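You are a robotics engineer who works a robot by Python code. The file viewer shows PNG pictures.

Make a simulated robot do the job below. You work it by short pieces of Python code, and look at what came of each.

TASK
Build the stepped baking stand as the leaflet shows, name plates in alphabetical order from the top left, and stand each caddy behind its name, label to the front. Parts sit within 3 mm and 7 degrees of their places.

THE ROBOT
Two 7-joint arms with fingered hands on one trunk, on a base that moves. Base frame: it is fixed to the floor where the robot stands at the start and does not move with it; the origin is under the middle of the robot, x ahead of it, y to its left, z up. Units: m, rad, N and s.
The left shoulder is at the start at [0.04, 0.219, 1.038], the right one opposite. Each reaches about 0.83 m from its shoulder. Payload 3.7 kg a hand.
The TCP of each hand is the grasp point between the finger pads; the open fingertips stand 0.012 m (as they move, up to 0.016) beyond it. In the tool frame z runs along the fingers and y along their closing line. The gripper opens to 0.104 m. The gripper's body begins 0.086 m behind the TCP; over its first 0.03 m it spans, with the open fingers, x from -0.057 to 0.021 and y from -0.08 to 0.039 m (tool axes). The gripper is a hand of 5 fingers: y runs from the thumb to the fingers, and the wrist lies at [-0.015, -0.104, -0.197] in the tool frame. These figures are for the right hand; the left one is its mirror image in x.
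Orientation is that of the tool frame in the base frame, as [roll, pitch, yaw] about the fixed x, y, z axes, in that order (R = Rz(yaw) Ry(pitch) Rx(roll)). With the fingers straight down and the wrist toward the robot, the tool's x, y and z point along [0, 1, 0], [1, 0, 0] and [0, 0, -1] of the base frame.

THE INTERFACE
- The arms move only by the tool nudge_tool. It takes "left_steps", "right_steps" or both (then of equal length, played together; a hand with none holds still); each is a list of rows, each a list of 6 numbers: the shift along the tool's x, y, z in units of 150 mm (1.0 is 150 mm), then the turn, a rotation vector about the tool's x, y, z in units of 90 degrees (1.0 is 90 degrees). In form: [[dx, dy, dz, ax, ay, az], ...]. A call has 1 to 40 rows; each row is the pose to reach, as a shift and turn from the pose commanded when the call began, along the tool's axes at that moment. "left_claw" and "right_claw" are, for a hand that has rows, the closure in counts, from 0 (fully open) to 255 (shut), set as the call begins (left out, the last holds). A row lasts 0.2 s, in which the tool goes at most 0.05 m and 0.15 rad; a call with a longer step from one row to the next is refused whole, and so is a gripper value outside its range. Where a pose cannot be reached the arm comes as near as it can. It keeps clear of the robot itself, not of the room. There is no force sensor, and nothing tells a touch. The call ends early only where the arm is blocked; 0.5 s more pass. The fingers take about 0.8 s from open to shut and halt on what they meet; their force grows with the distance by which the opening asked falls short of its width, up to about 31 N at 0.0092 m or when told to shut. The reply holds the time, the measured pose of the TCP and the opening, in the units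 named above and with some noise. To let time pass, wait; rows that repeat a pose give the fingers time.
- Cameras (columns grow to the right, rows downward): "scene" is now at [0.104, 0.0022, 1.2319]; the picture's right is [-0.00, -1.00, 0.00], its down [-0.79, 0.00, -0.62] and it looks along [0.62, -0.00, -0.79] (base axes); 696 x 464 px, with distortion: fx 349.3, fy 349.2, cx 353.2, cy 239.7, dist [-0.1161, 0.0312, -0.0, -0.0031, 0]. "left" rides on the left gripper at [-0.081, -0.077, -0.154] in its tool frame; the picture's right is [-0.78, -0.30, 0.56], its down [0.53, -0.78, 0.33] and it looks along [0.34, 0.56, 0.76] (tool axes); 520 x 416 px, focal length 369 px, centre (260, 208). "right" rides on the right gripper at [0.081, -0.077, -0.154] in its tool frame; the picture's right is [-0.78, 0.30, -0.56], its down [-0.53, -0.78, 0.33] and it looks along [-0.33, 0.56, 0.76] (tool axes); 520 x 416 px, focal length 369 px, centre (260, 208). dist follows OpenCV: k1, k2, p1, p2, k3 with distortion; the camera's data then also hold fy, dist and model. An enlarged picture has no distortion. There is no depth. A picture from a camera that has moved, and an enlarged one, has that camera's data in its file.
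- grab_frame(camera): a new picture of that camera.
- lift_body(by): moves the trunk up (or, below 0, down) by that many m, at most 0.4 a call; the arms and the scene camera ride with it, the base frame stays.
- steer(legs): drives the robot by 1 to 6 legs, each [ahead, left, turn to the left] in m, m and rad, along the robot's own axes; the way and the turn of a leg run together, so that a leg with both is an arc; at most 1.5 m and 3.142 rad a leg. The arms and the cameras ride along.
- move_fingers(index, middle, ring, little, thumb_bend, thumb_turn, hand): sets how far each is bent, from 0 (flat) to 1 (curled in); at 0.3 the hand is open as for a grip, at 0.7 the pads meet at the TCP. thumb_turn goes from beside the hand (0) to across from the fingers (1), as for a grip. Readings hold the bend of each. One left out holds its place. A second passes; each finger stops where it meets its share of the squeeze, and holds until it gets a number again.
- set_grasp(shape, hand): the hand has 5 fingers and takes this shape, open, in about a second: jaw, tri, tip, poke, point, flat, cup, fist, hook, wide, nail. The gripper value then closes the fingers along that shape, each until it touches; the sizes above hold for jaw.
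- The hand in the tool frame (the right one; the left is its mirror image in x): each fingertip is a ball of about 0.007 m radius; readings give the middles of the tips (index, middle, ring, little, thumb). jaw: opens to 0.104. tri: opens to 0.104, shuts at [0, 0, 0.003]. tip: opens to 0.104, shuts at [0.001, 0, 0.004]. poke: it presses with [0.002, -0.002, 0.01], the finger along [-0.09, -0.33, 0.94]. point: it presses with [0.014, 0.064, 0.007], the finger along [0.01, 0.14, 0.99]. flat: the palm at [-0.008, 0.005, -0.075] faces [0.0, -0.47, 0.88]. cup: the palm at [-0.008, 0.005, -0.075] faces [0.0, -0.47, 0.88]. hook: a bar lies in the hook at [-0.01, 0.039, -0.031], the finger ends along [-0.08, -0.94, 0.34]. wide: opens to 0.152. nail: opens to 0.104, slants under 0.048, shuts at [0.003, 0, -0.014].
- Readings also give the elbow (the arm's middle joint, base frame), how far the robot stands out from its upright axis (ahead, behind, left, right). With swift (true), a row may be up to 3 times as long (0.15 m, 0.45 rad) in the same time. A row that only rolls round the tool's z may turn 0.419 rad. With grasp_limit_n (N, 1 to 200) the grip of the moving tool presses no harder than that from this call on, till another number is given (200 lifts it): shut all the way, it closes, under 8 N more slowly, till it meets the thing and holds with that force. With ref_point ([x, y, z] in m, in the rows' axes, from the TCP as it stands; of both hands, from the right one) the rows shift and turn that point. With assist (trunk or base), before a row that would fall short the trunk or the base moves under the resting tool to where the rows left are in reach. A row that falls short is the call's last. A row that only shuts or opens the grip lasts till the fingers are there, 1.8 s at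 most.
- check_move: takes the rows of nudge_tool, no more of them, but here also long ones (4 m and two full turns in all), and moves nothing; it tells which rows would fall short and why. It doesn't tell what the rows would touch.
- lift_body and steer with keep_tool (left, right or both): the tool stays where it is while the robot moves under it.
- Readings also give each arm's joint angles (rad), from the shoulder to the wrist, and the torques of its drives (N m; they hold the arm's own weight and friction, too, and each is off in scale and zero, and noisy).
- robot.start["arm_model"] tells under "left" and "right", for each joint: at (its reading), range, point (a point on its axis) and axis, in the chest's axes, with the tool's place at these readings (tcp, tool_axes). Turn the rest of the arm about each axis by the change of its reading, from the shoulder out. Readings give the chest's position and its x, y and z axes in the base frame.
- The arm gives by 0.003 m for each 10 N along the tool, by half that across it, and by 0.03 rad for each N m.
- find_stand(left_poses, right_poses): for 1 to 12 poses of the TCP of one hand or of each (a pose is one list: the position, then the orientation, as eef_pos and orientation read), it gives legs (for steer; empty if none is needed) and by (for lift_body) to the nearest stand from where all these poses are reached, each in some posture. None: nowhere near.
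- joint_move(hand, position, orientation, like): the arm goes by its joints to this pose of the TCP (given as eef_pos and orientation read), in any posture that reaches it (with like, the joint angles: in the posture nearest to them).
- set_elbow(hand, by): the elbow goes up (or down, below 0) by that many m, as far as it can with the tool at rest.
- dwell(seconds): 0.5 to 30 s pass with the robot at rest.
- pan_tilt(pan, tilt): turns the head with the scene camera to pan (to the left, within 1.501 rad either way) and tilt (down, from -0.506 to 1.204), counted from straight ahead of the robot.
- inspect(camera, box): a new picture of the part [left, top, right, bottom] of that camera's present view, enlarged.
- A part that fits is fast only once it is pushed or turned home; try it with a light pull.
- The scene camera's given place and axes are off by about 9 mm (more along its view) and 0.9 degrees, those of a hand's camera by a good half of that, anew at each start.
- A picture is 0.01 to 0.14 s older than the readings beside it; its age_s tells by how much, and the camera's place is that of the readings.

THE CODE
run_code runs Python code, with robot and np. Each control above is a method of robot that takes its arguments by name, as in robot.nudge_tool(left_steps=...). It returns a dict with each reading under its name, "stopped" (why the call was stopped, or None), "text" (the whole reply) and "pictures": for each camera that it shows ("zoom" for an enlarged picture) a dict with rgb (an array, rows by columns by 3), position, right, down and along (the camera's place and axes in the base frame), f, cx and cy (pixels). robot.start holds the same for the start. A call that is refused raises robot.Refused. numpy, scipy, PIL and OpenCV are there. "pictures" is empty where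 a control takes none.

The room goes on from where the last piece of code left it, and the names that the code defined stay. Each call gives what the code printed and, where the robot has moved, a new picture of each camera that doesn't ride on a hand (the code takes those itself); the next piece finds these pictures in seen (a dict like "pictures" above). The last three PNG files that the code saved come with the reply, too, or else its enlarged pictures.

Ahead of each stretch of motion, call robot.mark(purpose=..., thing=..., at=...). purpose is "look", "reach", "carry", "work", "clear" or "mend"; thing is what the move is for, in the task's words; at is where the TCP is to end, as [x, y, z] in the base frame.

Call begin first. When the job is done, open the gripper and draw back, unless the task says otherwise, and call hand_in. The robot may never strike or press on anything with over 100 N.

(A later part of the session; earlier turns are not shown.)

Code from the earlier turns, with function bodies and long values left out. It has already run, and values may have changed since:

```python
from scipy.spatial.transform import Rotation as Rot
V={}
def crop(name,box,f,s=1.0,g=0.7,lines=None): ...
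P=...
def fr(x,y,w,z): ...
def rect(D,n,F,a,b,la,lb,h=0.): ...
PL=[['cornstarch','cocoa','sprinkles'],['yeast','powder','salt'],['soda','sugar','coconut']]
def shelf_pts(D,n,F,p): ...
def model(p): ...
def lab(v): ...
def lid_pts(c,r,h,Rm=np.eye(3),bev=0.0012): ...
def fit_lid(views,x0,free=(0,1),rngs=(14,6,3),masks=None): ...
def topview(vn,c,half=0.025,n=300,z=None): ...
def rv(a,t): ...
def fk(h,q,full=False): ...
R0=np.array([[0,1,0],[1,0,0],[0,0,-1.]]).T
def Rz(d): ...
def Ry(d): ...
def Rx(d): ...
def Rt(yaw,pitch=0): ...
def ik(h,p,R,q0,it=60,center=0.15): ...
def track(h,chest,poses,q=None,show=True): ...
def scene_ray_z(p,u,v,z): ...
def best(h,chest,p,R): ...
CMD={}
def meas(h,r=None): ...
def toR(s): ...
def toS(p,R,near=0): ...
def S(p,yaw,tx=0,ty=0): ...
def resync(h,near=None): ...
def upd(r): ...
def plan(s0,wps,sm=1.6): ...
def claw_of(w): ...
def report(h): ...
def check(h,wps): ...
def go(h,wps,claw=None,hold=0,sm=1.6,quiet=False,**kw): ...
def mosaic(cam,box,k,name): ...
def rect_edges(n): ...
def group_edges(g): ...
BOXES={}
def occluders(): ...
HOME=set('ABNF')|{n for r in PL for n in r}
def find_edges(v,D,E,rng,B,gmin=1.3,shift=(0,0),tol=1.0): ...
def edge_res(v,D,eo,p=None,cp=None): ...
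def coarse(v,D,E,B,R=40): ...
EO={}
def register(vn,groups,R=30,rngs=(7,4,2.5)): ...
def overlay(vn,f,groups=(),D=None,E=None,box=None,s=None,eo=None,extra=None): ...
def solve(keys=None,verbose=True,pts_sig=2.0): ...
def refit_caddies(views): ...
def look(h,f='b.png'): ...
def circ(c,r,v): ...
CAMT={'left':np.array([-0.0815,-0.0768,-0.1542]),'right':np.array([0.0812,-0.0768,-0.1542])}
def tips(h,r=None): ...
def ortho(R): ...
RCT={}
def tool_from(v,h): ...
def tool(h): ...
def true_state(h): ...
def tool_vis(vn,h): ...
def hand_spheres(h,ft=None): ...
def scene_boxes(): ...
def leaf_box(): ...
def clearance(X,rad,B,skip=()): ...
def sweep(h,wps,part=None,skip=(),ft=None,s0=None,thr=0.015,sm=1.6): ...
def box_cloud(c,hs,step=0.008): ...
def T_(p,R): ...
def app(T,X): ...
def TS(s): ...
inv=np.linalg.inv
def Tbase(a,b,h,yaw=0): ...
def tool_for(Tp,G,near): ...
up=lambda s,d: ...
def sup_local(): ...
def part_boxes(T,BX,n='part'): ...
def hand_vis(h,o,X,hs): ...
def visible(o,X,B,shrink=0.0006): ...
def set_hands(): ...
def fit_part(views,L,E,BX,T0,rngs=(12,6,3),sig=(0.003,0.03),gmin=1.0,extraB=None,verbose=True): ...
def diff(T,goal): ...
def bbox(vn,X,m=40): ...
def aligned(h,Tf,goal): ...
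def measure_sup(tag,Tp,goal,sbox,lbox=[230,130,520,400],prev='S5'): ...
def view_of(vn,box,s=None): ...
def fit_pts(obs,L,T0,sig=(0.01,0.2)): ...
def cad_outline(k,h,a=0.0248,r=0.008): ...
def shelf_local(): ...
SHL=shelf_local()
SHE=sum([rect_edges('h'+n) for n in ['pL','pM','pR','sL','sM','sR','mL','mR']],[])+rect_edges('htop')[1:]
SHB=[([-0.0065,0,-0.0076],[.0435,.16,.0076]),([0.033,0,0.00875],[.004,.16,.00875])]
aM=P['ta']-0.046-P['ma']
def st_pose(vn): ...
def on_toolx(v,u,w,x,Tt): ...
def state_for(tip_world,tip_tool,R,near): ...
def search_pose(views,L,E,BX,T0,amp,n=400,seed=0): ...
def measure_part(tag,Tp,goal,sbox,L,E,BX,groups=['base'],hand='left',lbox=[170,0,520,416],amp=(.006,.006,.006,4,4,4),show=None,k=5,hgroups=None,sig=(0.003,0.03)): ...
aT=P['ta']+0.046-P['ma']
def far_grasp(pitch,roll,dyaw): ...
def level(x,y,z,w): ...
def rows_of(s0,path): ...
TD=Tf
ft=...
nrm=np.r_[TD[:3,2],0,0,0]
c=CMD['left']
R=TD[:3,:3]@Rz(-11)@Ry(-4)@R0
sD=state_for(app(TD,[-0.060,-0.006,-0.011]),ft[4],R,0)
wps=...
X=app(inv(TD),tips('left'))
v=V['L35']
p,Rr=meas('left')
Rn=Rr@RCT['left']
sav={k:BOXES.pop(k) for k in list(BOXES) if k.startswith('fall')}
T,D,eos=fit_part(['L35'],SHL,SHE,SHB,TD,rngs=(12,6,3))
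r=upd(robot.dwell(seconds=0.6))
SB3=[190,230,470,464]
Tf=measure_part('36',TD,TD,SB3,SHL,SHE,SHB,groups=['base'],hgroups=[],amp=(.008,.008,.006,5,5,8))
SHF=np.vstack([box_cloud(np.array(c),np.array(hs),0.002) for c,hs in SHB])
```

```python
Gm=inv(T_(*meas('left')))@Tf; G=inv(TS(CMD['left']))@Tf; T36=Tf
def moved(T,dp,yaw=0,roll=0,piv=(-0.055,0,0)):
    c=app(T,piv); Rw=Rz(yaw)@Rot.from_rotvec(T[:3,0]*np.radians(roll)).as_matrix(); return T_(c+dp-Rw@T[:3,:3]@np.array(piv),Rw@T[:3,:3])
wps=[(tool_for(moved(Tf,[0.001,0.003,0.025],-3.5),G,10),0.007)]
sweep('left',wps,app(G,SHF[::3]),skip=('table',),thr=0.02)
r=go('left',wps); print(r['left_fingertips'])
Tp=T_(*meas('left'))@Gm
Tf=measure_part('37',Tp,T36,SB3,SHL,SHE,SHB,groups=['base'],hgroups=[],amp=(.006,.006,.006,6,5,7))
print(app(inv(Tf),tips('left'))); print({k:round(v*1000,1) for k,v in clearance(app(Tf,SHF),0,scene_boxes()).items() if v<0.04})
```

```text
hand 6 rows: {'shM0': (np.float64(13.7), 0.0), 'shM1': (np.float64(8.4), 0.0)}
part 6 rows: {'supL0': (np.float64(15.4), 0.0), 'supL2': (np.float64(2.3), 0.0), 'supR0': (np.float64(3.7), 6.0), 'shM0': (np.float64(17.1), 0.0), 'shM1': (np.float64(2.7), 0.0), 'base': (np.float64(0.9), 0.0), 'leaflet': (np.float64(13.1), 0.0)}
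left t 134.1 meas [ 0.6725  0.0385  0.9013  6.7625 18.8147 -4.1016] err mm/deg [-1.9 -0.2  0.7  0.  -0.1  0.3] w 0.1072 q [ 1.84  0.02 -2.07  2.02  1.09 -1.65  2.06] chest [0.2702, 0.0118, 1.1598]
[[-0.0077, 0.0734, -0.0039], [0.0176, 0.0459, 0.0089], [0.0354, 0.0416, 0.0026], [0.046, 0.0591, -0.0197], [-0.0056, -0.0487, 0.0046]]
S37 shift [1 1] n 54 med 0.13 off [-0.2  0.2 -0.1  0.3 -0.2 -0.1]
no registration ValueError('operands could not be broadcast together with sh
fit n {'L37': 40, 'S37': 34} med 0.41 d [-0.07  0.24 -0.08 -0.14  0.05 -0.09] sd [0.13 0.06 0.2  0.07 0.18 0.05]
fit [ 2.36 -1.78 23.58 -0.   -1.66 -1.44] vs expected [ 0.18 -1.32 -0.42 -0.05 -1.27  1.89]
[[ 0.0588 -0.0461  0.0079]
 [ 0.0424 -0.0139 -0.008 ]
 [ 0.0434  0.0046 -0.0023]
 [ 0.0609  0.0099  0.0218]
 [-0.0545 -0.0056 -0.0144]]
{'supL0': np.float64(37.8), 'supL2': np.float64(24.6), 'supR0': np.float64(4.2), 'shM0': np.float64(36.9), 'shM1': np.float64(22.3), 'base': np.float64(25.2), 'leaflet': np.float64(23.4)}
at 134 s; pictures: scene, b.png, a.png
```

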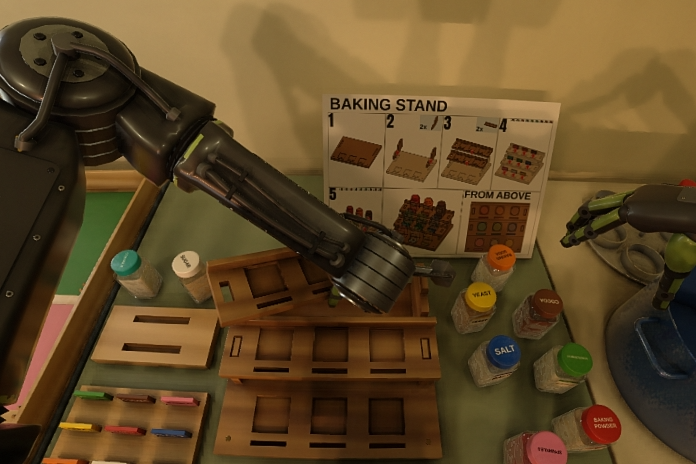

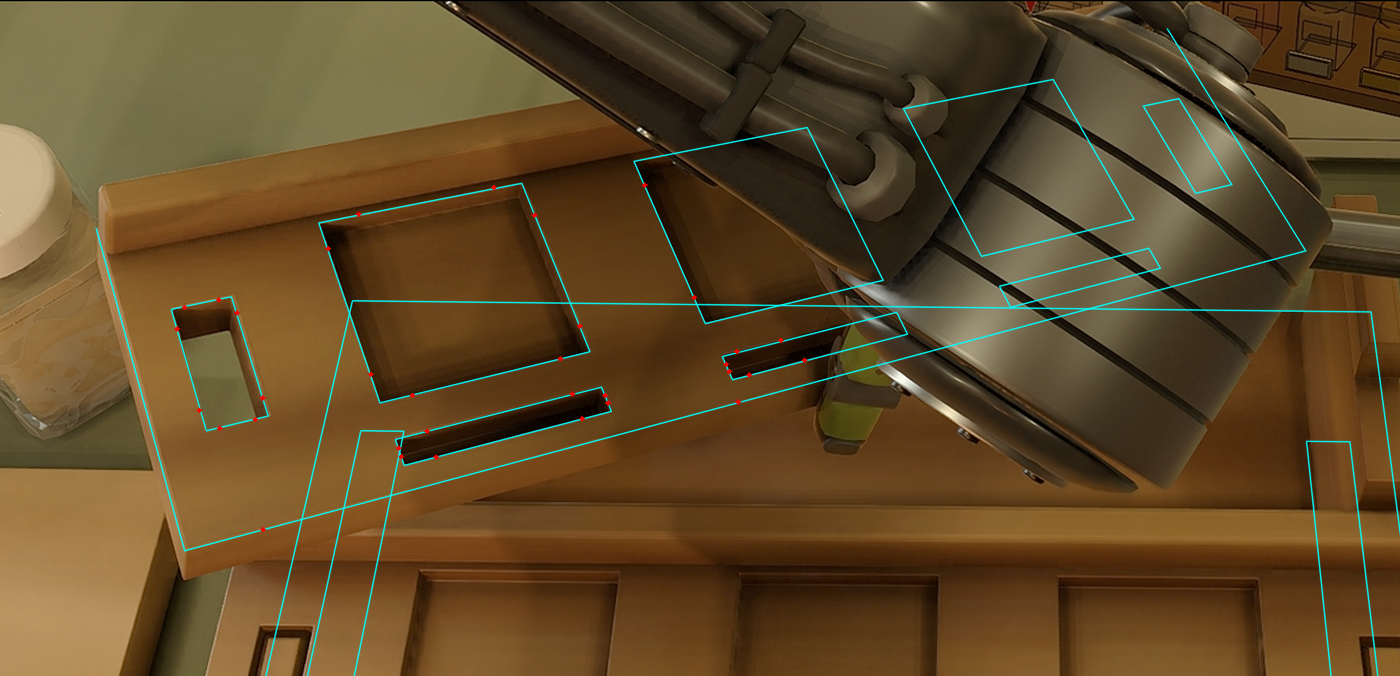

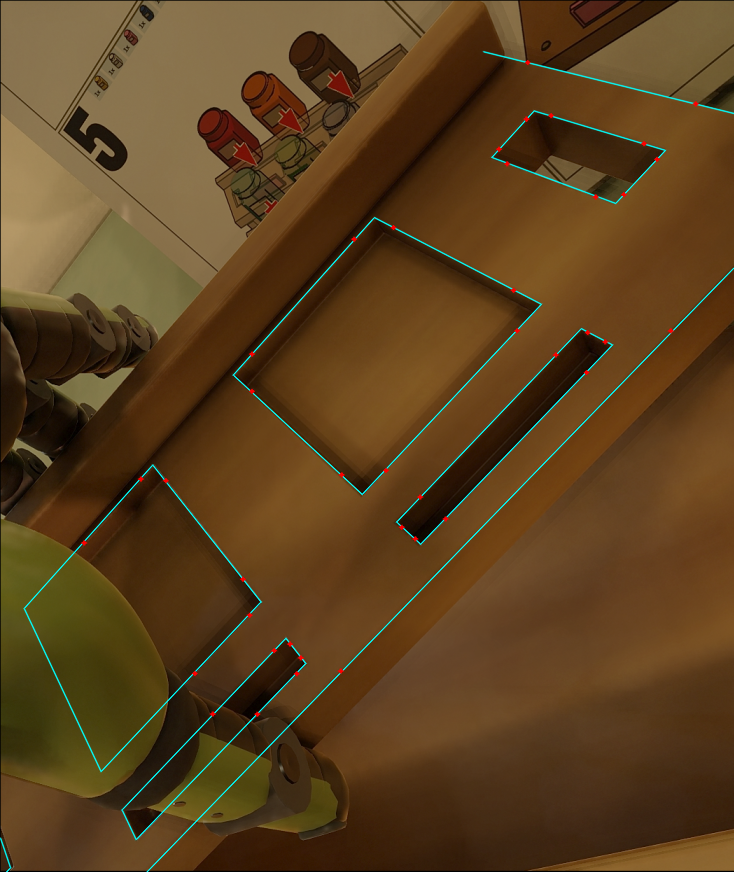

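```python
Gm=inv(T_(*meas('left')))@Tf; G=inv(TS(CMD['left']))@Tf
goalT=Tbase(aT,0,0.0897); sg=tool_for(goalT,G,-15); print(sg)
wps=[(tool_for(moved(Tf,[-0.002,0.02,0.03],-1,-7),G,10),0.012),(tool_for(moved(Tf,[-0.008,0.02,0.05],-7,-16),G,10),0.012),(up(sg,0.05)+[0,0.008,0,4,0,0],0.015),(up(sg,0.026),0.012)]
sweep('left',wps,app(G,SHF[::3]),skip=('table',),thr=0.03); t=check('left',wps); print(t)
m={}
for s in plan(CMD['left'],wps): print({k:round(v*1000) for k,v in clearance(app(TS(s)@G,SHF),0,scene_boxes()).items() if v<0.02},end=' ')
```

```text
[  0.6526   0.0142   0.9032 -19.0874  -2.304   -6.3721]
hand 13 rows: {'shM0': (np.float64(27.6), 0.0), 'shM1': (np.float64(17.6), 0.0)}
part 13 rows: {'supL0': (np.float64(26.5), 13.0), 'supL2': (np.float64(17.3), 13.0), 'supR0': (np.float64(4.5), 0.0), 'supR2': (np.float64(17.3), 13.0), 'shM1': (np.float64(22.3), 0.0), 'base': (np.float64(25.2), 0.0), 'leaflet': (np.float64(24.5), 0.0)}
every row is in reach
left fingertips at the last pose, as now bent (base frame): [[0.716, -0.017, 0.942], [0.701, 0.015, 0.926], [0.701, 0.034, 0.933], [0.719, 0.039, 0.957], [0.603, 0.024, 0.919]]
{'supR0': 5} {'supR0': 7} {'supR0': 12} {'supR0': 17} {} {} {} {} {} {} {} {'supR2': 19} {'supL2': 17, 'supR2': 17}
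at 134 s; pictures: scene
```

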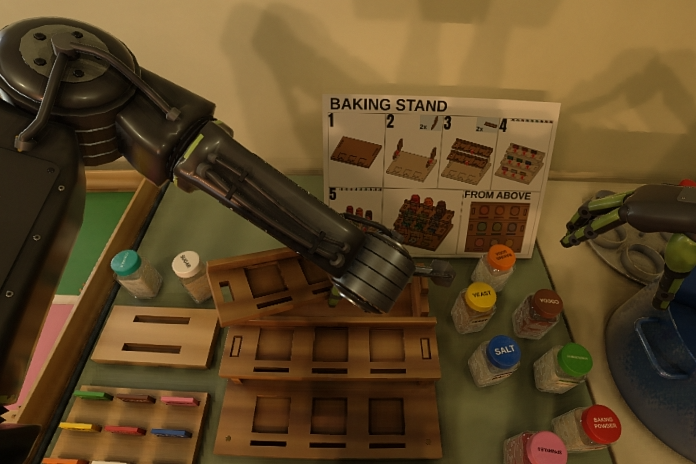

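```python
robot.mark(purpose='carry',thing='far shelf',at=sg[:3].round(4).tolist())
r=go('left',wps,sm=2.0); print(r['left_fingertips'])
Tp=T_(*meas('left'))@Gm; print('by reading',diff(Tp,goalT))
Tf=measure_part('38',Tp,goalT,[200,230,470,464],SHL,SHE,SHB,groups=['base'],amp=(.006,.006,.008,5,5,6))
print(app(inv(Tf),tips('left')))
```

```text
left t 137.2 meas [  0.651    0.0134   0.9298 -18.829   -2.2451  -6.0503] err mm/deg [-1.6 -0.8  0.6  0.3  0.1  0.3] w 0.1071 q [ 1.89  0.34 -2.06  2.31  0.73 -1.23  1.92] chest [0.2699, 0.013, 1.1635]
[[-0.0077, 0.0734, -0.0039], [0.0176, 0.0459, 0.0089], [0.0354, 0.0416, 0.0026], [0.046, 0.0591, -0.0197], [-0.0056, -0.0487, 0.0046]]
by reading [ 0.09 -1.69 25.9  -0.02  0.06  0.26]
S38 shift [1 0] n 52 med 0.12 off [-0.4  0.1 -0.1  0.2  0.  -0.2]
L38 shift [ 1 -7] n 2 med 0.1 off [-0.4  0.7  0.2 -0.2 -0.4  0.8]
fit n {'L38': 38, 'S38': 20} med 0.52 d [-0.15  0.12 -0.13 -0.08  0.18  0.01] sd [0.19 0.08 0.27 0.12 0.17 0.09]
fit [ 0.91 -0.84 24.4  -0.48 -0.45  0.19] vs expected [ 0.82  0.85 -1.51 -0.46 -0.51 -0.08]
[[ 0.0581 -0.0469  0.0085]
 [ 0.0415 -0.0146 -0.007 ]
 [ 0.0425  0.0038 -0.0011]
 [ 0.0602  0.009   0.0229]
 [-0.0555 -0.0064 -0.0125]]
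at 137 s; pictures: scene, b.png, a.png
```

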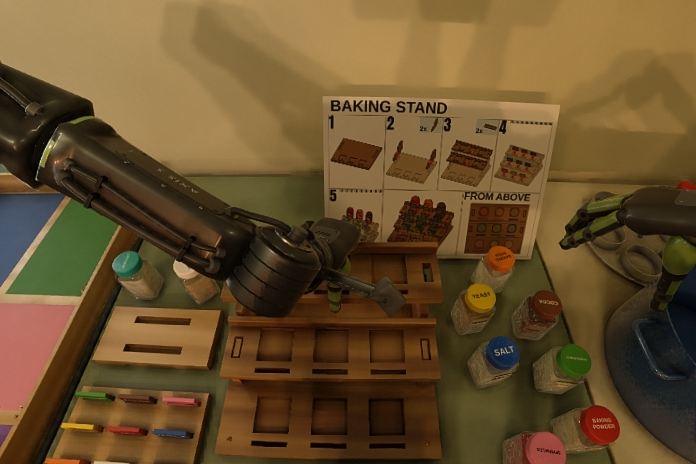

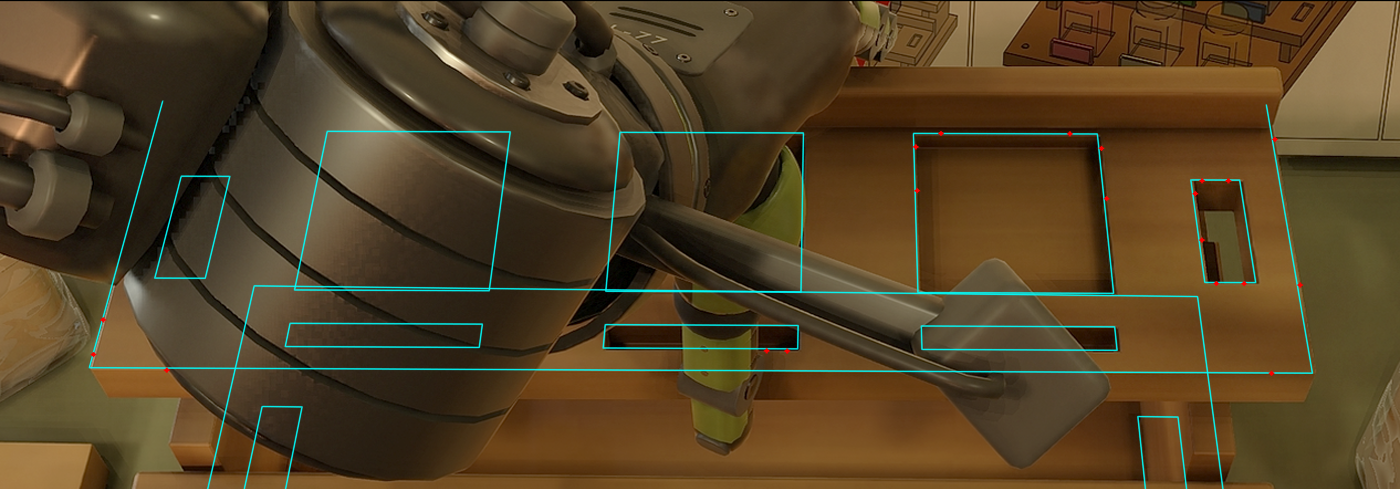

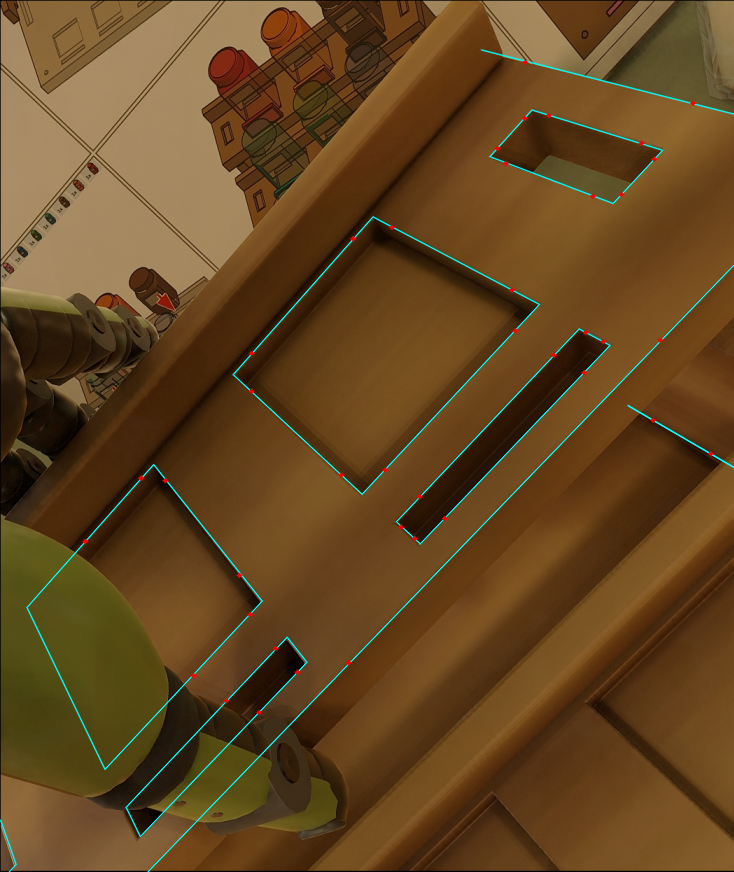

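```python
Gm=inv(T_(*meas('left')))@Tf
sg=aligned('left',Tf,goalT)
r=go('left',[(up(sg,0.019),0.005),(up(sg,0.008),0.004)],sm=1.2); print(r['left_joint torques'])
Tp=T_(*meas('left'))@Gm; print('by reading',diff(Tp,goalT))
Tf=measure_part('39',Tp,goalT,[200,230,470,464],SHL,SHE,SHB,groups=['base'],amp=(.004,.004,.006,3,3,3))
d=diff(Tf,goalT)
if d[2]<10.5 and abs(d[3])<1.0:
    robot.mark(purpose='work',thing='far shelf',at=sg[:3].round(4).tolist())
    r=go('left',[(up(sg,-0.0035),0.004)],sm=1.0); print(r['left_joint torques'])
    Tp=T_(*meas('left'))@Gm; print('by reading',diff(Tp,goalT))
    Tf=measure_part('40',goalT,goalT,[200,230,470,464],SHL,SHE,SHB,groups=['base'],amp=(.003,.003,.004,2,2,2))
```

```text
left t 138.9 meas [  0.651    0.0137   0.9123 -19.2554  -1.7997  -6.0225] err mm/deg [-0.6 -1.4 -0.4  0.   0.  -0.1] w 0.1072 q [ 1.87  0.33 -2.09  2.3   0.69 -1.23  1.94] chest [0.2691, 0.0124, 1.1615]
[13.21, 0.3, 6.15, -1.07, -1.24, -0.33, -0.06]
by reading [ 1.03 -0.62  7.04  0.01 -0.43 -0.22]
S39 shift [1 0] n 54 med 0.13 off [-0.2 -0.1 -0.1 -0.1 -0.2 -0.1]
L39 shift [ -7 -14] n 2 med 0.09 off [-0.5  0.9  0.3 -1.1 -0.7  0.3]
fit n {'L39': 40, 'S39': 22} med 0.65 d [-0.4   0.13  0.28  0.09  0.49  0.07] sd [0.21 0.08 0.31 0.13 0.18 0.08]
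fit [ 0.71 -0.04  7.25 -0.26 -0.3   0.06] vs expected [-0.32  0.58  0.22 -0.27  0.14  0.27]
left t 140.0 meas [  0.6509   0.0154   0.9041 -19.1445  -1.7902  -6.2072] err mm/deg [-0.7  0.3  2.9  0.1  0.1 -0.3] w 0.1071 q [ 1.84  0.32 -2.11  2.3   0.65 -1.24  1.95] chest [0.2686, 0.0124, 1.1616]
[11.52, -1.1, 4.36, 0.19, -0.26, 0.0, 0.05]
by reading [ 0.89  1.09 -1.14  0.01 -0.62 -0.1 ]
S40 shift [1 1] n 54 med 0.13 off [-0.3  0.3 -0.3  0.8  0.1  0.1]
L40 shift [-13  -8] n 2 med 0.01 off [-0.   0.   0.  -0.1 -0.  -0.1]
fit n {'L40': 40, 'S40': 16} med 0.46 d [-0.44  0.2   0.32  0.08  0.1   0.12] sd [0.21 0.08 0.31 0.12 0.17 0.08]
fit [ 0.78  0.45  0.03  0.19 -0.44  0.03] vs expected [ 0.78  0.45  0.03  0.19 -0.44  0.03]
at 140 s; pictures: scene, b.png, a.png
```

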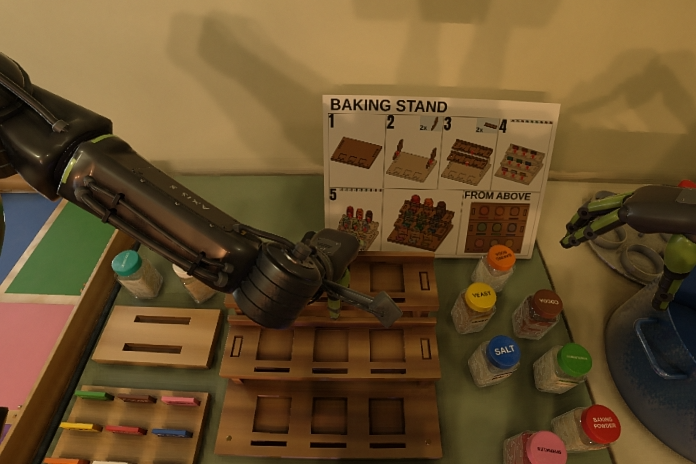

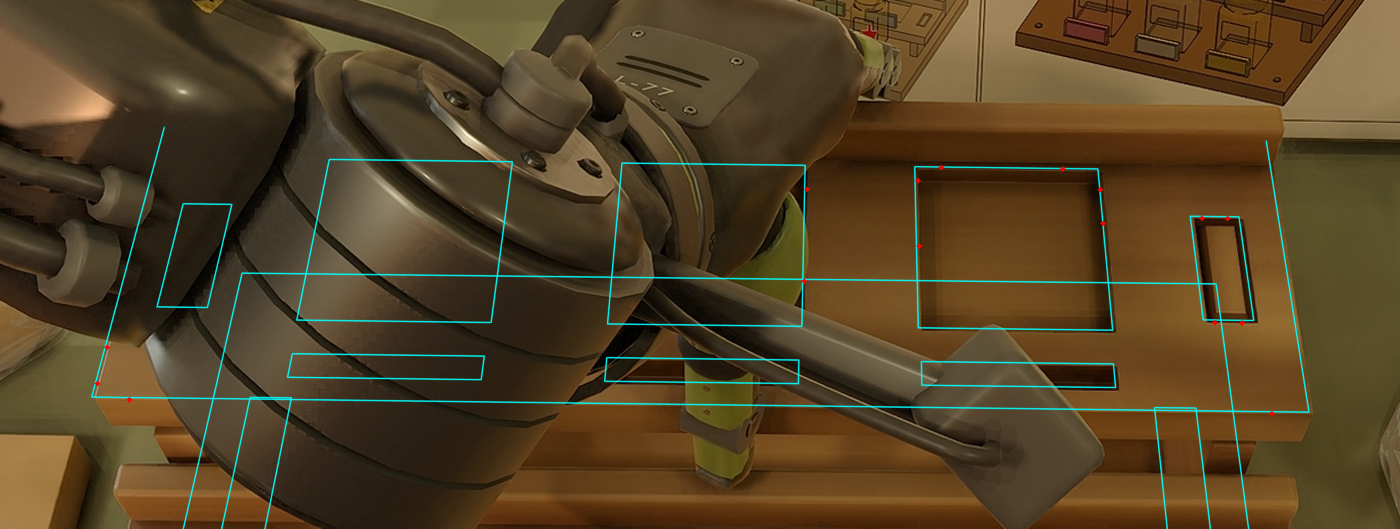

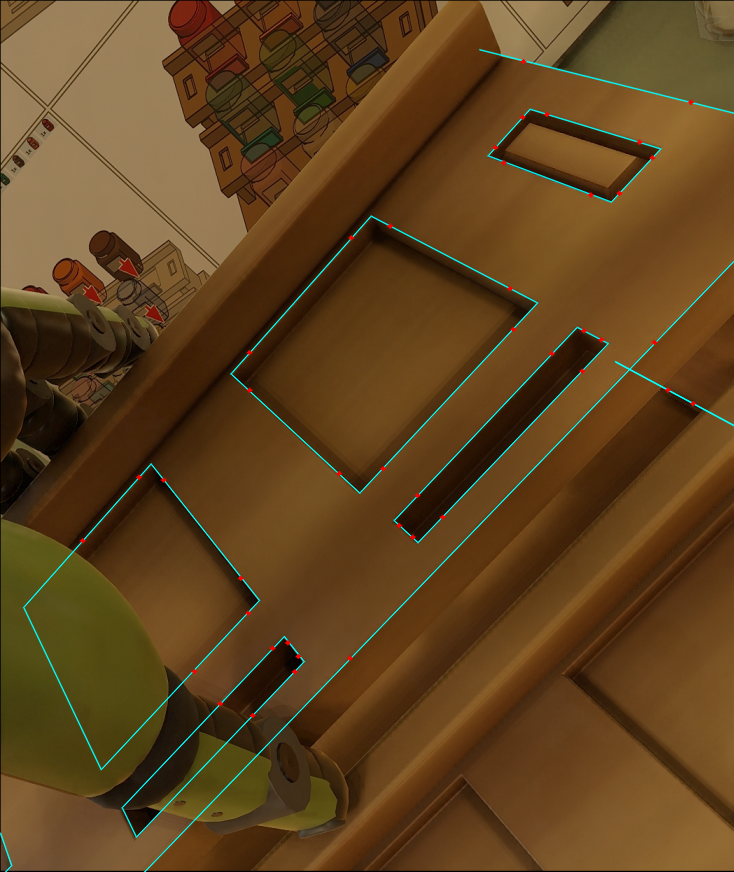

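```python
robot.mark(purpose='clear',thing='far shelf',at=[0.64,0.1,1.0])
go('left',[(up(sg,-0.0005),0.006)],sm=0.3,quiet=True)
r=upd(robot.move_fingers(hand='left',middle=0.31,ring=0.31,thumb_bend=0.29)); print(app(inv(goalT),tips('left')))
BOXES.update(part_boxes(goalT,SHB,'shT'))
FQ=fr(P['qx'],P['qy'],P['qw'],P['qz'])
PLATE0={PL[i][j]:T_(FQ((1-i)*P['qpx'],(1-j)*P['qpy'],0),Rz(np.degrees(P['qw']))) for i in range(3) for j in range(3)}
ORDER=[['powder','soda','cocoa'],['coconut','cornstarch','salt'],['sprinkles','sugar','yeast']]
TIER=[goalT,Tbase(aM+0.0003,0,0.045),Tbase(0,0,0)]
def slotT(n):
    i=[k for k in range(3) if n in ORDER[k]][0];j=ORDER[i].index(n);return TIER[i]@T_([P['sa'],(1-j)*P['pitch'],0],np.eye(3))
def pocketT(n): return slotT(n)@T_([-P['sa'],0,0],np.eye(3))
pts=[PLATE0[n][:3,3]+[0,0,.017] for n in ('soda','coconut','cornstarch')]+[slotT(n)[:3,3]+[0,0,.017] for n in ('cocoa','powder','yeast','sprinkles')]+[slotT('cocoa')[:3,3]+[0,0,.06]]
for ch in ([0.03,0.0,1.16],[0.06,-0.03,1.16],[0.09,-0.03,1.16],[0.09,-0.08,1.16],[0.06,-0.03,1.08],[0.12,-0.05,1.2]):
    o=[ik('left',p-np.array(ch),Rt(0),[1.5,0.6,-1.8,2.0,0.7,-1.3,1.5],it=50,center=0.2) for p in pts]
    print(ch,[f'{mg:.2f}'+('!' if e>1e-3 else '') for q,e,mg in o],o[0][0].round(2),o[5][0].round(2))
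```

```text
[[ 0.0592 -0.0461  0.0079]
 [ 0.0529 -0.0245 -0.0017]
 [ 0.0578 -0.0081  0.0016]
 [ 0.061   0.0079  0.0243]
 [-0.0618  0.0066 -0.0119]]
[0.03, 0.0, 1.16] ['0.36', '0.13', '0.63', '0.49', '0.75', '0.39', '0.28', '0.50'] [ 0.95  1.65 -1.49  2.15  0.7  -0.62  0.98] [ 1.28  0.17 -1.73  1.91  0.6  -1.62  1.8 ]
[0.06, -0.03, 1.16] ['0.36', '0.08', '0.60', '0.62', '0.74', '0.34', '0.15', '0.62'] [ 0.92  1.77 -1.53  2.15  0.73 -0.49  0.92] [ 1.28  0.25 -1.77  2.07  0.58 -1.67  1.87]
[0.09, -0.03, 1.16] ['0.29', '0.00!', '0.51', '0.59', '0.63', '0.28', '0.06', '0.59'] [ 0.91  1.85 -1.58  2.22  0.62 -0.44  1.  ] [ 1.3   0.22 -1.82  2.15  0.58 -1.73  1.97]
[0.09, -0.08, 1.16] ['0.44', '0.08', '0.65', '0.61', '0.61', '0.24', '0.04', '0.60'] [ 0.88  1.89 -1.56  2.07  0.94 -0.3   0.66] [ 1.23  0.41 -1.78  2.27  0.5  -1.73  1.88]
[0.06, -0.03, 1.08] ['0.27', '0.00!', '0.52', '0.61', '0.67', '0.36', '0.05', '0.59'] [ 1.21  1.89 -1.5   2.25  1.15 -0.71  0.57] [ 1.65  0.22 -1.81  2.16  0.91 -1.6   2.  ]
[0.12, -0.05, 1.2] ['0.37', '0.05', '0.55', '0.56', '0.52', '0.19', '0.05', '0.56'] [ 0.86  1.85 -1.73  2.14  0.21 -0.31  1.33] [ 1.02  0.3  -1.77  2.2   0.31 -1.82  1.85]
at 142 s; pictures: scene
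```

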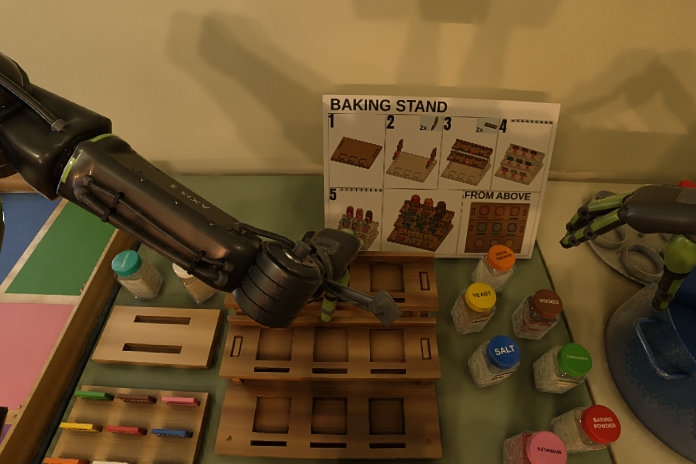

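```python
wq=np.degrees(P['qw']); gp=PLATE0['powder'][:3,3]+[0,0,0.0165]
wps=[(up(sg,0.06),0.022),(S([0.67,0.12,0.985],-8),0.045),(S([gp[0]+0.26,gp[1]-0.037,0.965],wq),0.045)]
sweep('left',wps,thr=0.03); t=check('left',wps); print(t[:60])
if t.startswith('every'):
    robot.mark(purpose='reach',thing='name plate BAKING POWDER',at=gp.round(4).tolist())
    go('left',wps)
    r=upd(robot.steer(legs=[[-0.26,0.038,0]])); print(r['robot x, y, heading'],r['chest position'])
    r=upd(robot.set_grasp(shape='tri',hand='left'))
    for h in CMD: resync(h); print(h,CMD[h])
    print(r['left_joint angles'],r['left_fingertips'])
    look('right','c.png'); look('left')
```

```text
hand 11 rows: {'shM0': (np.float64(25.6), 0.0), 'shM1': (np.float64(8.1), 0.0), 'shT0': (np.float64(3.5), 0.0), 'shT1': (np.float64(6.7), 0.0)}
every row is in reach
left fingertips at the last pose, as n
left t 144.9 meas [ 0.6996  0.2883  0.966  -0.3323 -0.1134  0.2065] err mm/deg [-2.9 -0.3  1.   0.1 -0.1  0.2] w 0.119 q [ 2.11  1.26 -2.16  2.27  1.06 -1.08  1.15] chest [0.2684, 0.014, 1.1607]
[0.0107, 0.0571, -0.001] [0.0085, 0.0525, 1.1605]
left [ 0.4395  0.3281  0.9656 -0.2175 -0.1718  0.024 ]
right [ 0.3195 -0.2665  1.0506 39.8895  0.0953 -0.114 ]
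[2.105, 1.258, -2.162, 2.269, 1.051, -1.079, 1.152] [[-0.0091, 0.0589, 0.0026], [0.0093, 0.0586, 0.0037], [0.0258, -0.007, -0.0506], [0.0363, -0.0087, -0.056], [0.0002, -0.0606, 0.001]]
right cam in tool [ 0.0804 -0.0766 -0.1518] [-0.3328  0.5544  0.7628] [-0.7777  0.2963 -0.5545]
left cam in tool [-0.083  -0.0765 -0.1546] [0.3361 0.5553 0.7607] [-0.7755 -0.295   0.5581]
at 149 s; pictures: scene, c.png, b.png
```

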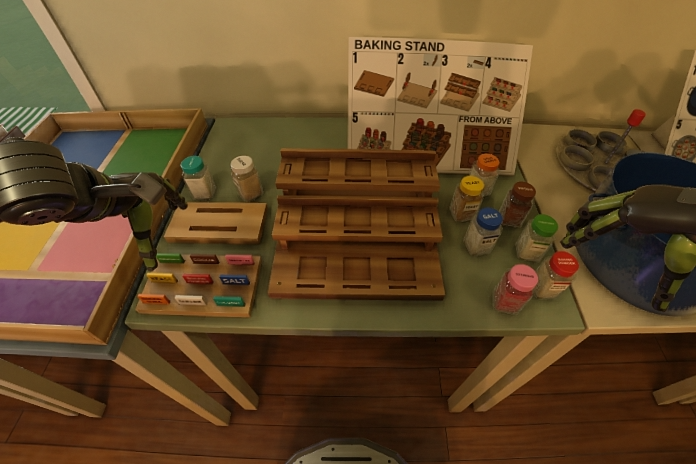

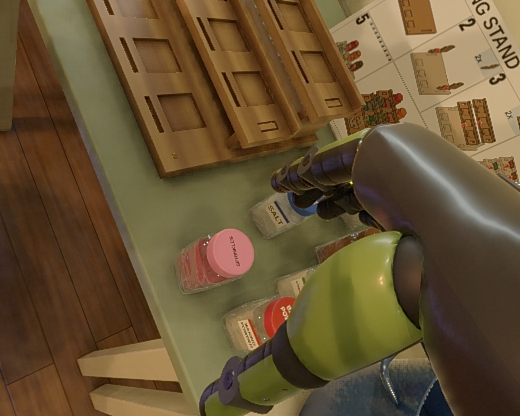

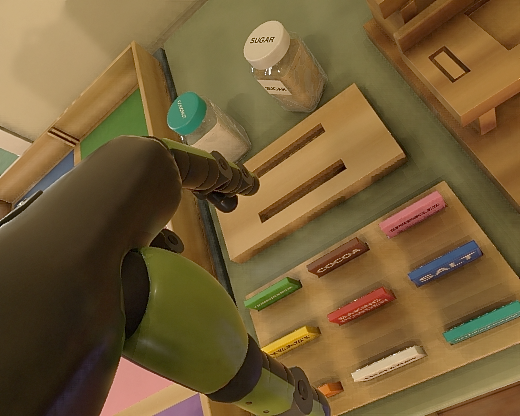

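```python
_model0=model
def model(p):
    D=_model0(p)
    for n in 'MU': shelf_pts(D,n,fr(p[n+'x'],p[n+'y'],p[n+'w'],p[n+'z']),p)
    return D
for n,T in (('M',TIER[1]),('U',TIER[0])): P.update({n+'x':T[0,3],n+'y':T[1,3],n+'z':T[2,3],n+'w':P['bw']})
_ge=group_edges
def group_edges(g):
    if g in 'MU': return sum([rect_edges(g+n) for n in ['pL','pM','pR','sL','sM','sR','mL','mR']],[])+rect_edges(g+'top')[1:]
    if g=='plates': return sum([rect_edges(n+'T') for row in PL for n in row if n in HOME],[])
    return _ge(g)
set_hands()
mosaic('scene',[125,140,455,325],6,'S41'); mosaic('right',[90,0,370,190],4,'R41'); mosaic('left',[220,0,520,416],3,'L41')
register('S41',['base','racks','M','U'],R=20); register('R41',['base','M','U'],R=25); register('L41',['base','racks','M','plates'],R=25)
register('S28',['base','racks','M'],R=0,rngs=(3,))
keys=[k for k in P if k[0] in 'MU' and len(k)==2]+[f'{v}_{i}' for v in ('S41','R41','L41','S28') for i in range(6)]
sd=solve(keys,verbose=False)
for n,i in (('U',0),('M',1)):
    T=T_([P[n+'x'],P[n+'y'],P[n+'z']],Rz(np.degrees(P[n+'w']))); print(n,diff(T,TIER[i]),app(inv(Tbase(0,0,0)),T[:3,3]),[round(sd[n+c]*1000,2) for c in 'xyzw']); TIER[i]=T
print(toS(*tool_vis('L41','left')),CMD['left'])
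overlay('S41','a.png',['base','racks','M','U','plates']); overlay('R41','c.png',['base','M','U'])
```

```text
S41 shift [0 1] n 206 med 0.38 off [-0.6 -2.3  0.2 -3.2  0.9 -0.8]
R41 shift [0 1] n 134 med 0.35 off [ 0.8 -0.4  0.5  0.3 -1.2 -1.2]
L41 shift [ 2 -3] n 86 med 0.47 off [-1.8  1.1  0.5  0.6  4.1 -2.6]
S28 shift [0. 0.] n 108 med 0.16 off [-0.6 -0.2  0.5  0.2  0.6 -0.1]
U [-0.06 -0.21  0.17  0.    0.   -0.11] [ 0.184  -0.0002  0.0899] [np.float64(0.16), np.float64(0.07), np.float64(0.15), np.float64(0.68)]
M [-0.06 -0.19 -0.32  0.    0.    0.06] [ 0.0923 -0.0002  0.0447] [np.float64(0.07), np.float64(0.04), np.float64(0.09), np.float64(0.38)]
[ 0.4396  0.3277  0.9661 -0.1211 -0.1377 -0.017 ] [ 0.4395  0.3281  0.9656 -0.2175 -0.1718  0.024 ]
at 157 s; pictures: a.png, c.png
```

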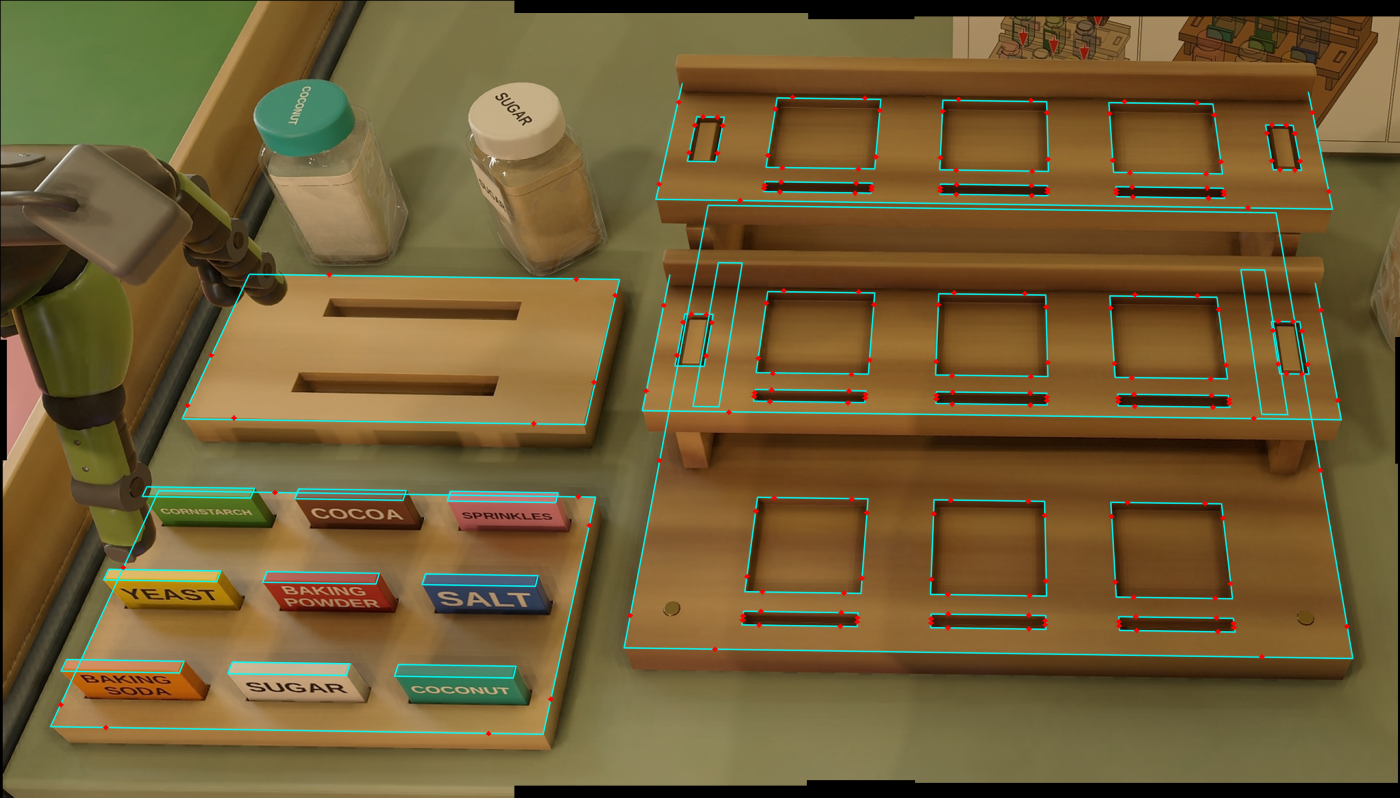

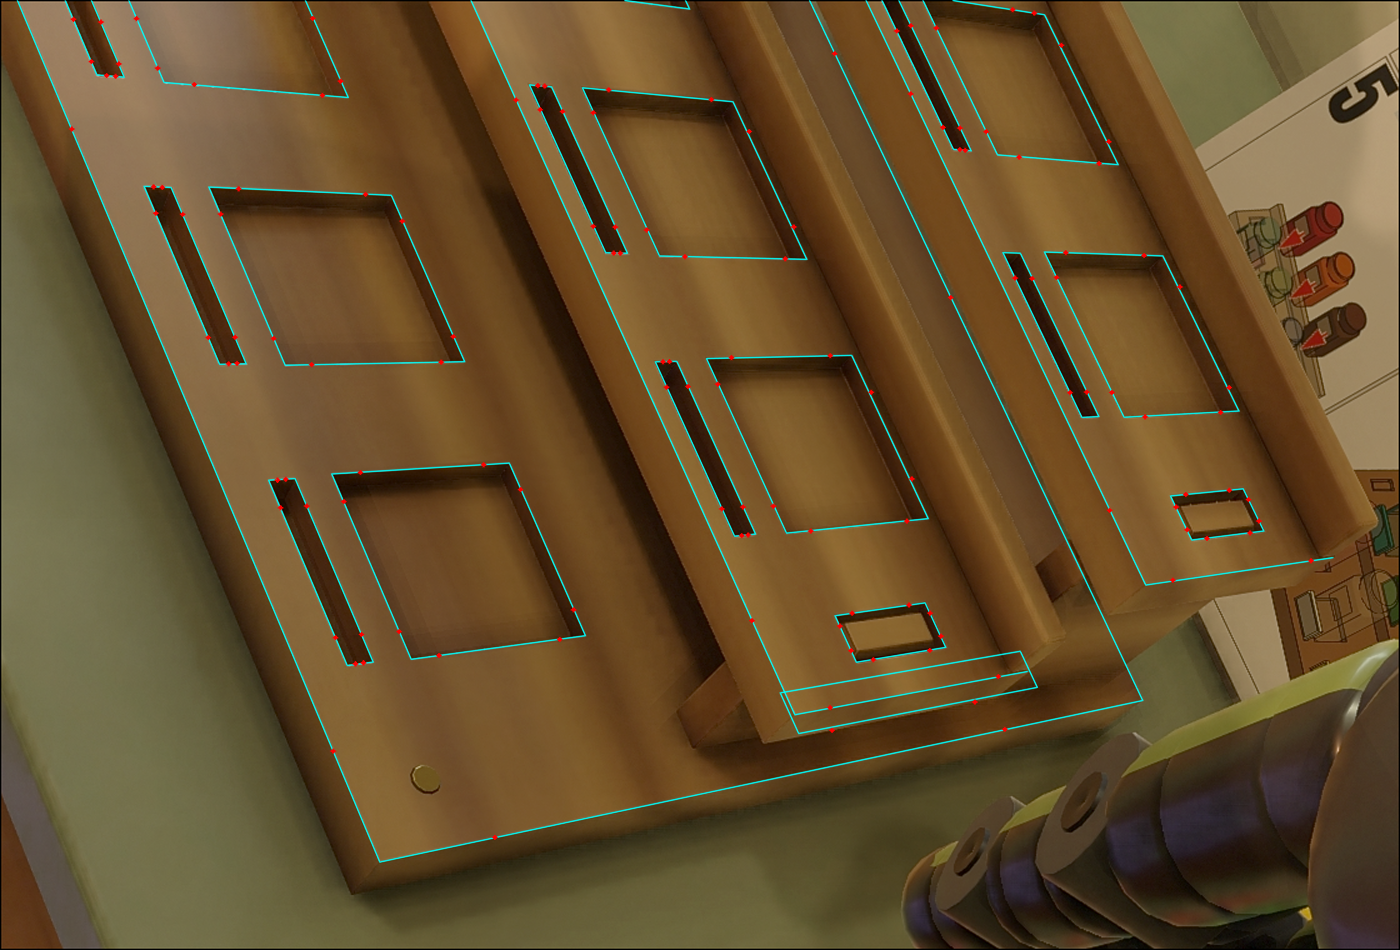

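```python
for v in ('S41','R41','L41','S28'): EO.pop(v,None)
def plate_local(dep=0.008):
    D={};F=fr(0,0,0,0);rect(D,'nT',F,0,0,0.0058,0.0498,0.0229);rect(D,'nB',F,0,0,0.0058,0.0498,-dep);return D
PLL=plate_local(); PLE=rect_edges('nT')+[('nT'+c,'nB'+c) for c in ('FL','FR','BL','BR')]
PLB=[([0,0,0.0075],[0.003,0.025,0.0155])]; PLC=box_cloud(np.array(PLB[0][0]),np.array(PLB[0][1]),0.004)
def gplate(n): return S(PLATE0[n][:3,3]+[0,0,0.0175],wq)
n='powder'; s=gplate(n)
wps=[(up(s,0.04),0.035),(s,0.014)]
robot.mark(purpose='reach',thing='name plate BAKING POWDER',at=s[:3].round(4).tolist())
r=go('left',wps,claw=claw_of(0.024)); print(r['left_fingertips'])
r=go('left',[],claw=255,hold=1,grasp_limit_n=10); print(r['left_fingertips'])
def hand_view(h,name,box,k,groups,held=None,BX=None,R=14):
    set_hands(); mosaic(h,box,k,name); p,Rr=meas(h); v=V[name]; Rn=Rr@RCT[h]; v.update(position=p+Rr@CAMT[h],right=Rn[:,0],down=Rn[:,1],along=Rn[:,2])
    if held is not None: BOXES.update(part_boxes(held,BX,'held'))
    try: register(name,groups,R=R)
    except Exception as e: print('no registration',repr(e)[:60])
    for k_ in list(BOXES):
        if k_.startswith('held'): del BOXES[k_]
    v['eo']=EO.pop(name,[]); return v
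HOME.discard(n)
hand_view('left','L42',[200,0,520,416],3,['racks','plates'],PLATE0[n],PLB)
T,D,eos=fit_part(['L42'],PLL,PLE,PLB,PLATE0[n],rngs=(10,5,3),sig=(0.001,0.05)); print(diff(T,PLATE0[n]))
overlay('L42','a.png',D=dict(D,**model(P)),E=PLE+group_edges('plates')+group_edges('racks'),eo=eos['L42']+V['L42']['eo'],extra=[circ(c,0.007,V['L42']) for c in tips('left')[[0,1,4]]],s=1)
```

```text
left t 159.4 meas [ 0.4413  0.3258  0.8315 -0.2175 -0.1718  0.024 ] err mm/deg [-1.2  0.2 -0.4  0.2 -0.2  0. ] w 0.0235 q [ 1.64  1.18 -2.15  2.16  0.58 -0.91  1.42] chest [0.0089, 0.0525, 1.159]
[[-0.0078, 0.019, 0.0042], [0.009, 0.019, 0.0038], [0.0255, -0.0069, -0.0549], [0.0374, -0.0085, -0.0617], [-0.0002, -0.0201, 0.0033]]
left t 160.7 meas [ 0.4433  0.3257  0.8336 -0.2175 -0.1718  0.024 ] err mm/deg [ 0.8  0.1  1.7  0.2 -0.2  0. ] w 0.0026 q [ 1.64  1.18 -2.15  2.16  0.58 -0.91  1.42] chest [0.0091, 0.0525, 1.159]
[[-0.0084, 0.0078, 0.0042], [0.0073, 0.0076, 0.0031], [0.0253, -0.0068, -0.0573], [0.0378, -0.0072, -0.0634], [0.0001, -0.0103, 0.0029]]
L42 shift [-8 -2] n 44 med 0.44 off [ 1.2  0.6 -1.   0.1 -1.1 -2.1]
fit n {'L42': 8} med 0.24 d [-0.42  0.21 -0.09  0.75 -2.81  0.13] sd [0.69 0.68 0.94 1.3  1.66 0.73]
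[-0.42  0.22 -0.09  0.73 -2.82  0.13]
at 161 s; pictures: scene, a.png
```

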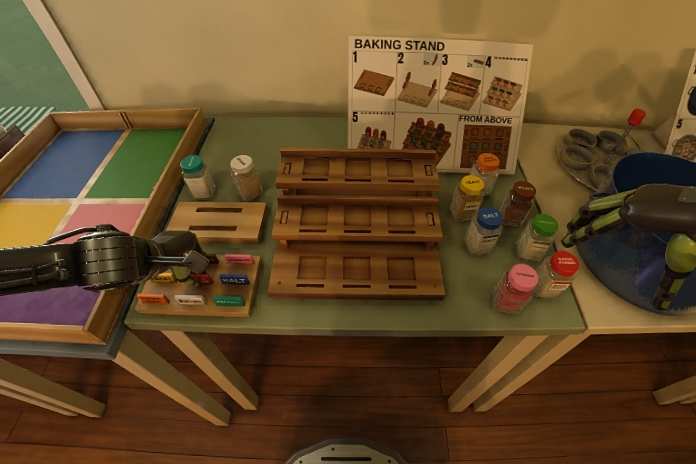

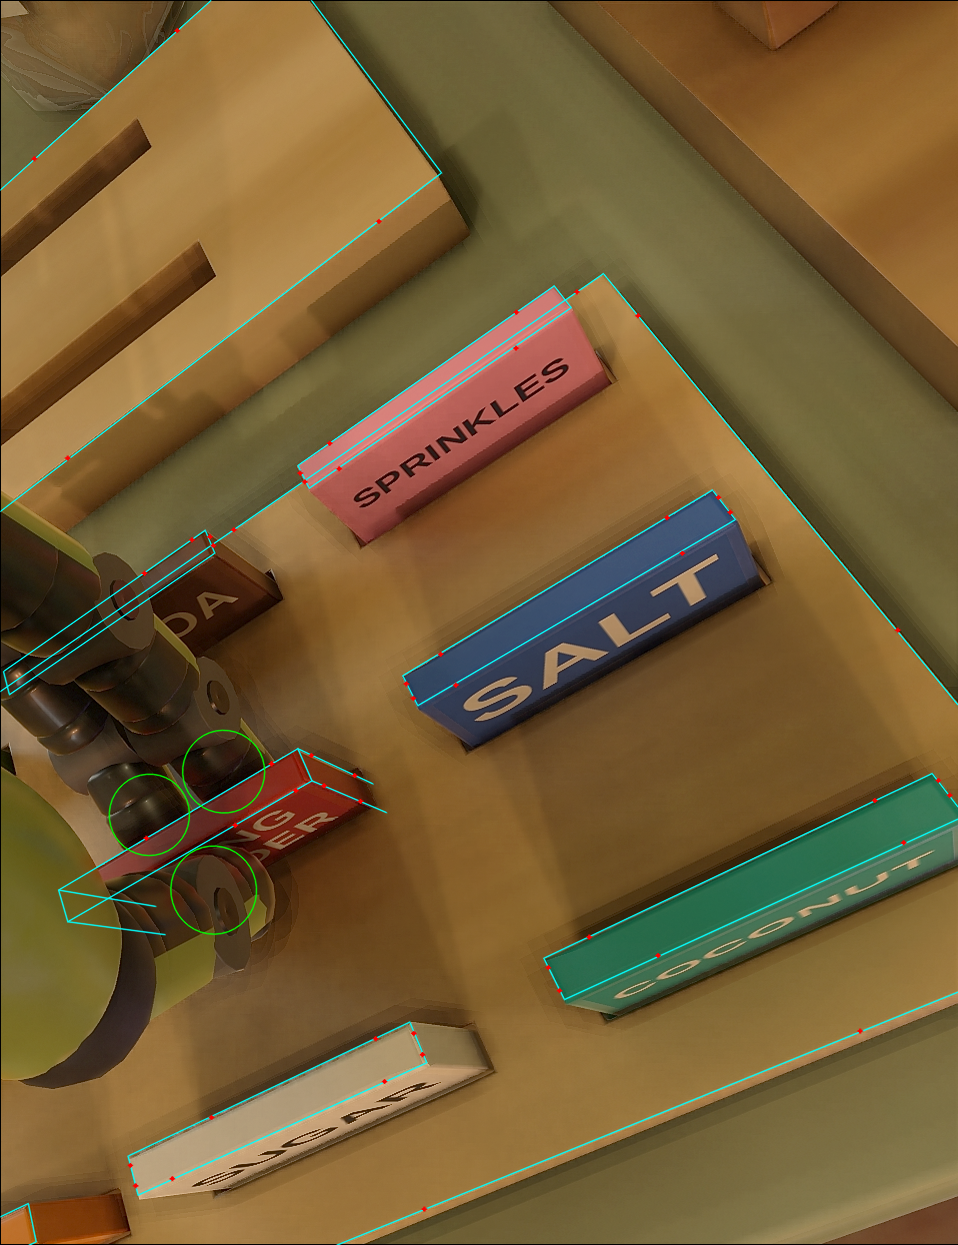

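```python
for k in list(BOXES):
    if k.startswith('shM') or k.startswith('shT'): del BOXES[k]
BOXES.update(part_boxes(TIER[1],SHB,'shM')); BOXES.update(part_boxes(TIER[0],SHB,'shT'))
def plate_path(n,G,hov=0.016):
    c=CMD['left']; sg=tool_for(slotT(n),G,0); zc=max(sg[2]+0.05,0.895)
    m1=c*0.8+sg*0.2; m1[2]=max(c[2]+0.06,zc-0.035); m2=c*0.15+sg*0.85; m2[2]=zc
    if n in ORDER[2]: m2[0]=sg[0]; m1[0]=min(m1[0],c[0])
    return sg,[(up(c,0.022),0.010),(m1,0.04),(m2,0.048),(up(sg,hov+0.018),0.03),(up(sg,hov),0.012)]
G=inv(TS(CMD['left']))@PLATE0[n]; Gm=inv(T_(*tool_vis('L42','left')))@T
sg,wps=plate_path(n,G)
sweep('left',wps,app(G,PLC),skip=('prack',),thr=0.02); t=check('left',wps); print(t[:80])
if t.startswith('every'):
    robot.mark(purpose='carry',thing='name plate BAKING POWDER',at=sg[:3].round(4).tolist())
    r=go('left',wps); print(r['left_fingertips'])
    goal=slotT(n); Tp=T_(*meas('left'))@Gm; print(diff(Tp,goal))
    hand_view('left','L43',[200,0,520,416],3,['U','M'],Tp,PLB); Tp=T_(*tool_vis('L43','left'))@Gm; print(diff(Tp,goal))
    p=robot.inspect(camera='left',box=[225,215,345,311])['pictures']['zoom']; V['Lz']=dict(V['L43'],rgb=p['rgb'],f=p['f'],cx=p['cx'],cy=p['cy']); V['Lz'].pop('lab',None)
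    overlay('Lz','a.png',D=dict({k:app(Tp,v) for k,v in PLL.items()},**model(P)),E=PLE+rect_edges('nB')+rect_edges('UsL'),eo=[],s=2)
    mosaic('scene',[250,120,366,197],6,'S43'); crop('S43',[0,0,700,470],'b.png',s=1.5); look('right','c.png')
```

```text
hand 14 rows: {'plcocoa': (np.float64(16.5), 0.0), 'plsugar': (np.float64(17.3), 0.0)}
part 14 rows: {'shT0': (np.float64(8.0), 14.0), 'plsalt': (np.float64(14.5), 3.7), 'table': (np.float64(7.3), 0.0)}
every row is in reach
left fingertips at the last pose, as now bent (base frame)
left t 164.4 meas [ 0.6205  0.1146  0.9426 -0.6762  0.1694 -0.2079] err mm/deg [ 1.4 -0.2  0.7 -0.2  0.2 -0.2] w 0.0024 q [ 1.74  0.36 -1.89  1.44  1.13 -1.05  1.26] chest [0.0111, 0.0516, 1.1588]
[[-0.0084, 0.0078, 0.0042], [0.0087, 0.0063, 0.0029], [0.0251, -0.0036, -0.0662], [0.0372, -0.0063, -0.0712], [-0.001, -0.009, 0.003]]
[ 1.65  0.83 14.93  1.07 -2.98 -0.37]
L43 shift [-1 -5] n 50 med 0.42 off [-0.7  0.   0.4 -3.7  4.4  1.5]
[ 1.1   1.21 14.5   0.99 -2.65 -0.4 ]
right cam in tool [ 0.0825 -0.0778 -0.1544] [-0.3344  0.5551  0.7616] [-0.777   0.295  -0.5561]
at 164 s; pictures: scene, a.png, b.png, c.png
```

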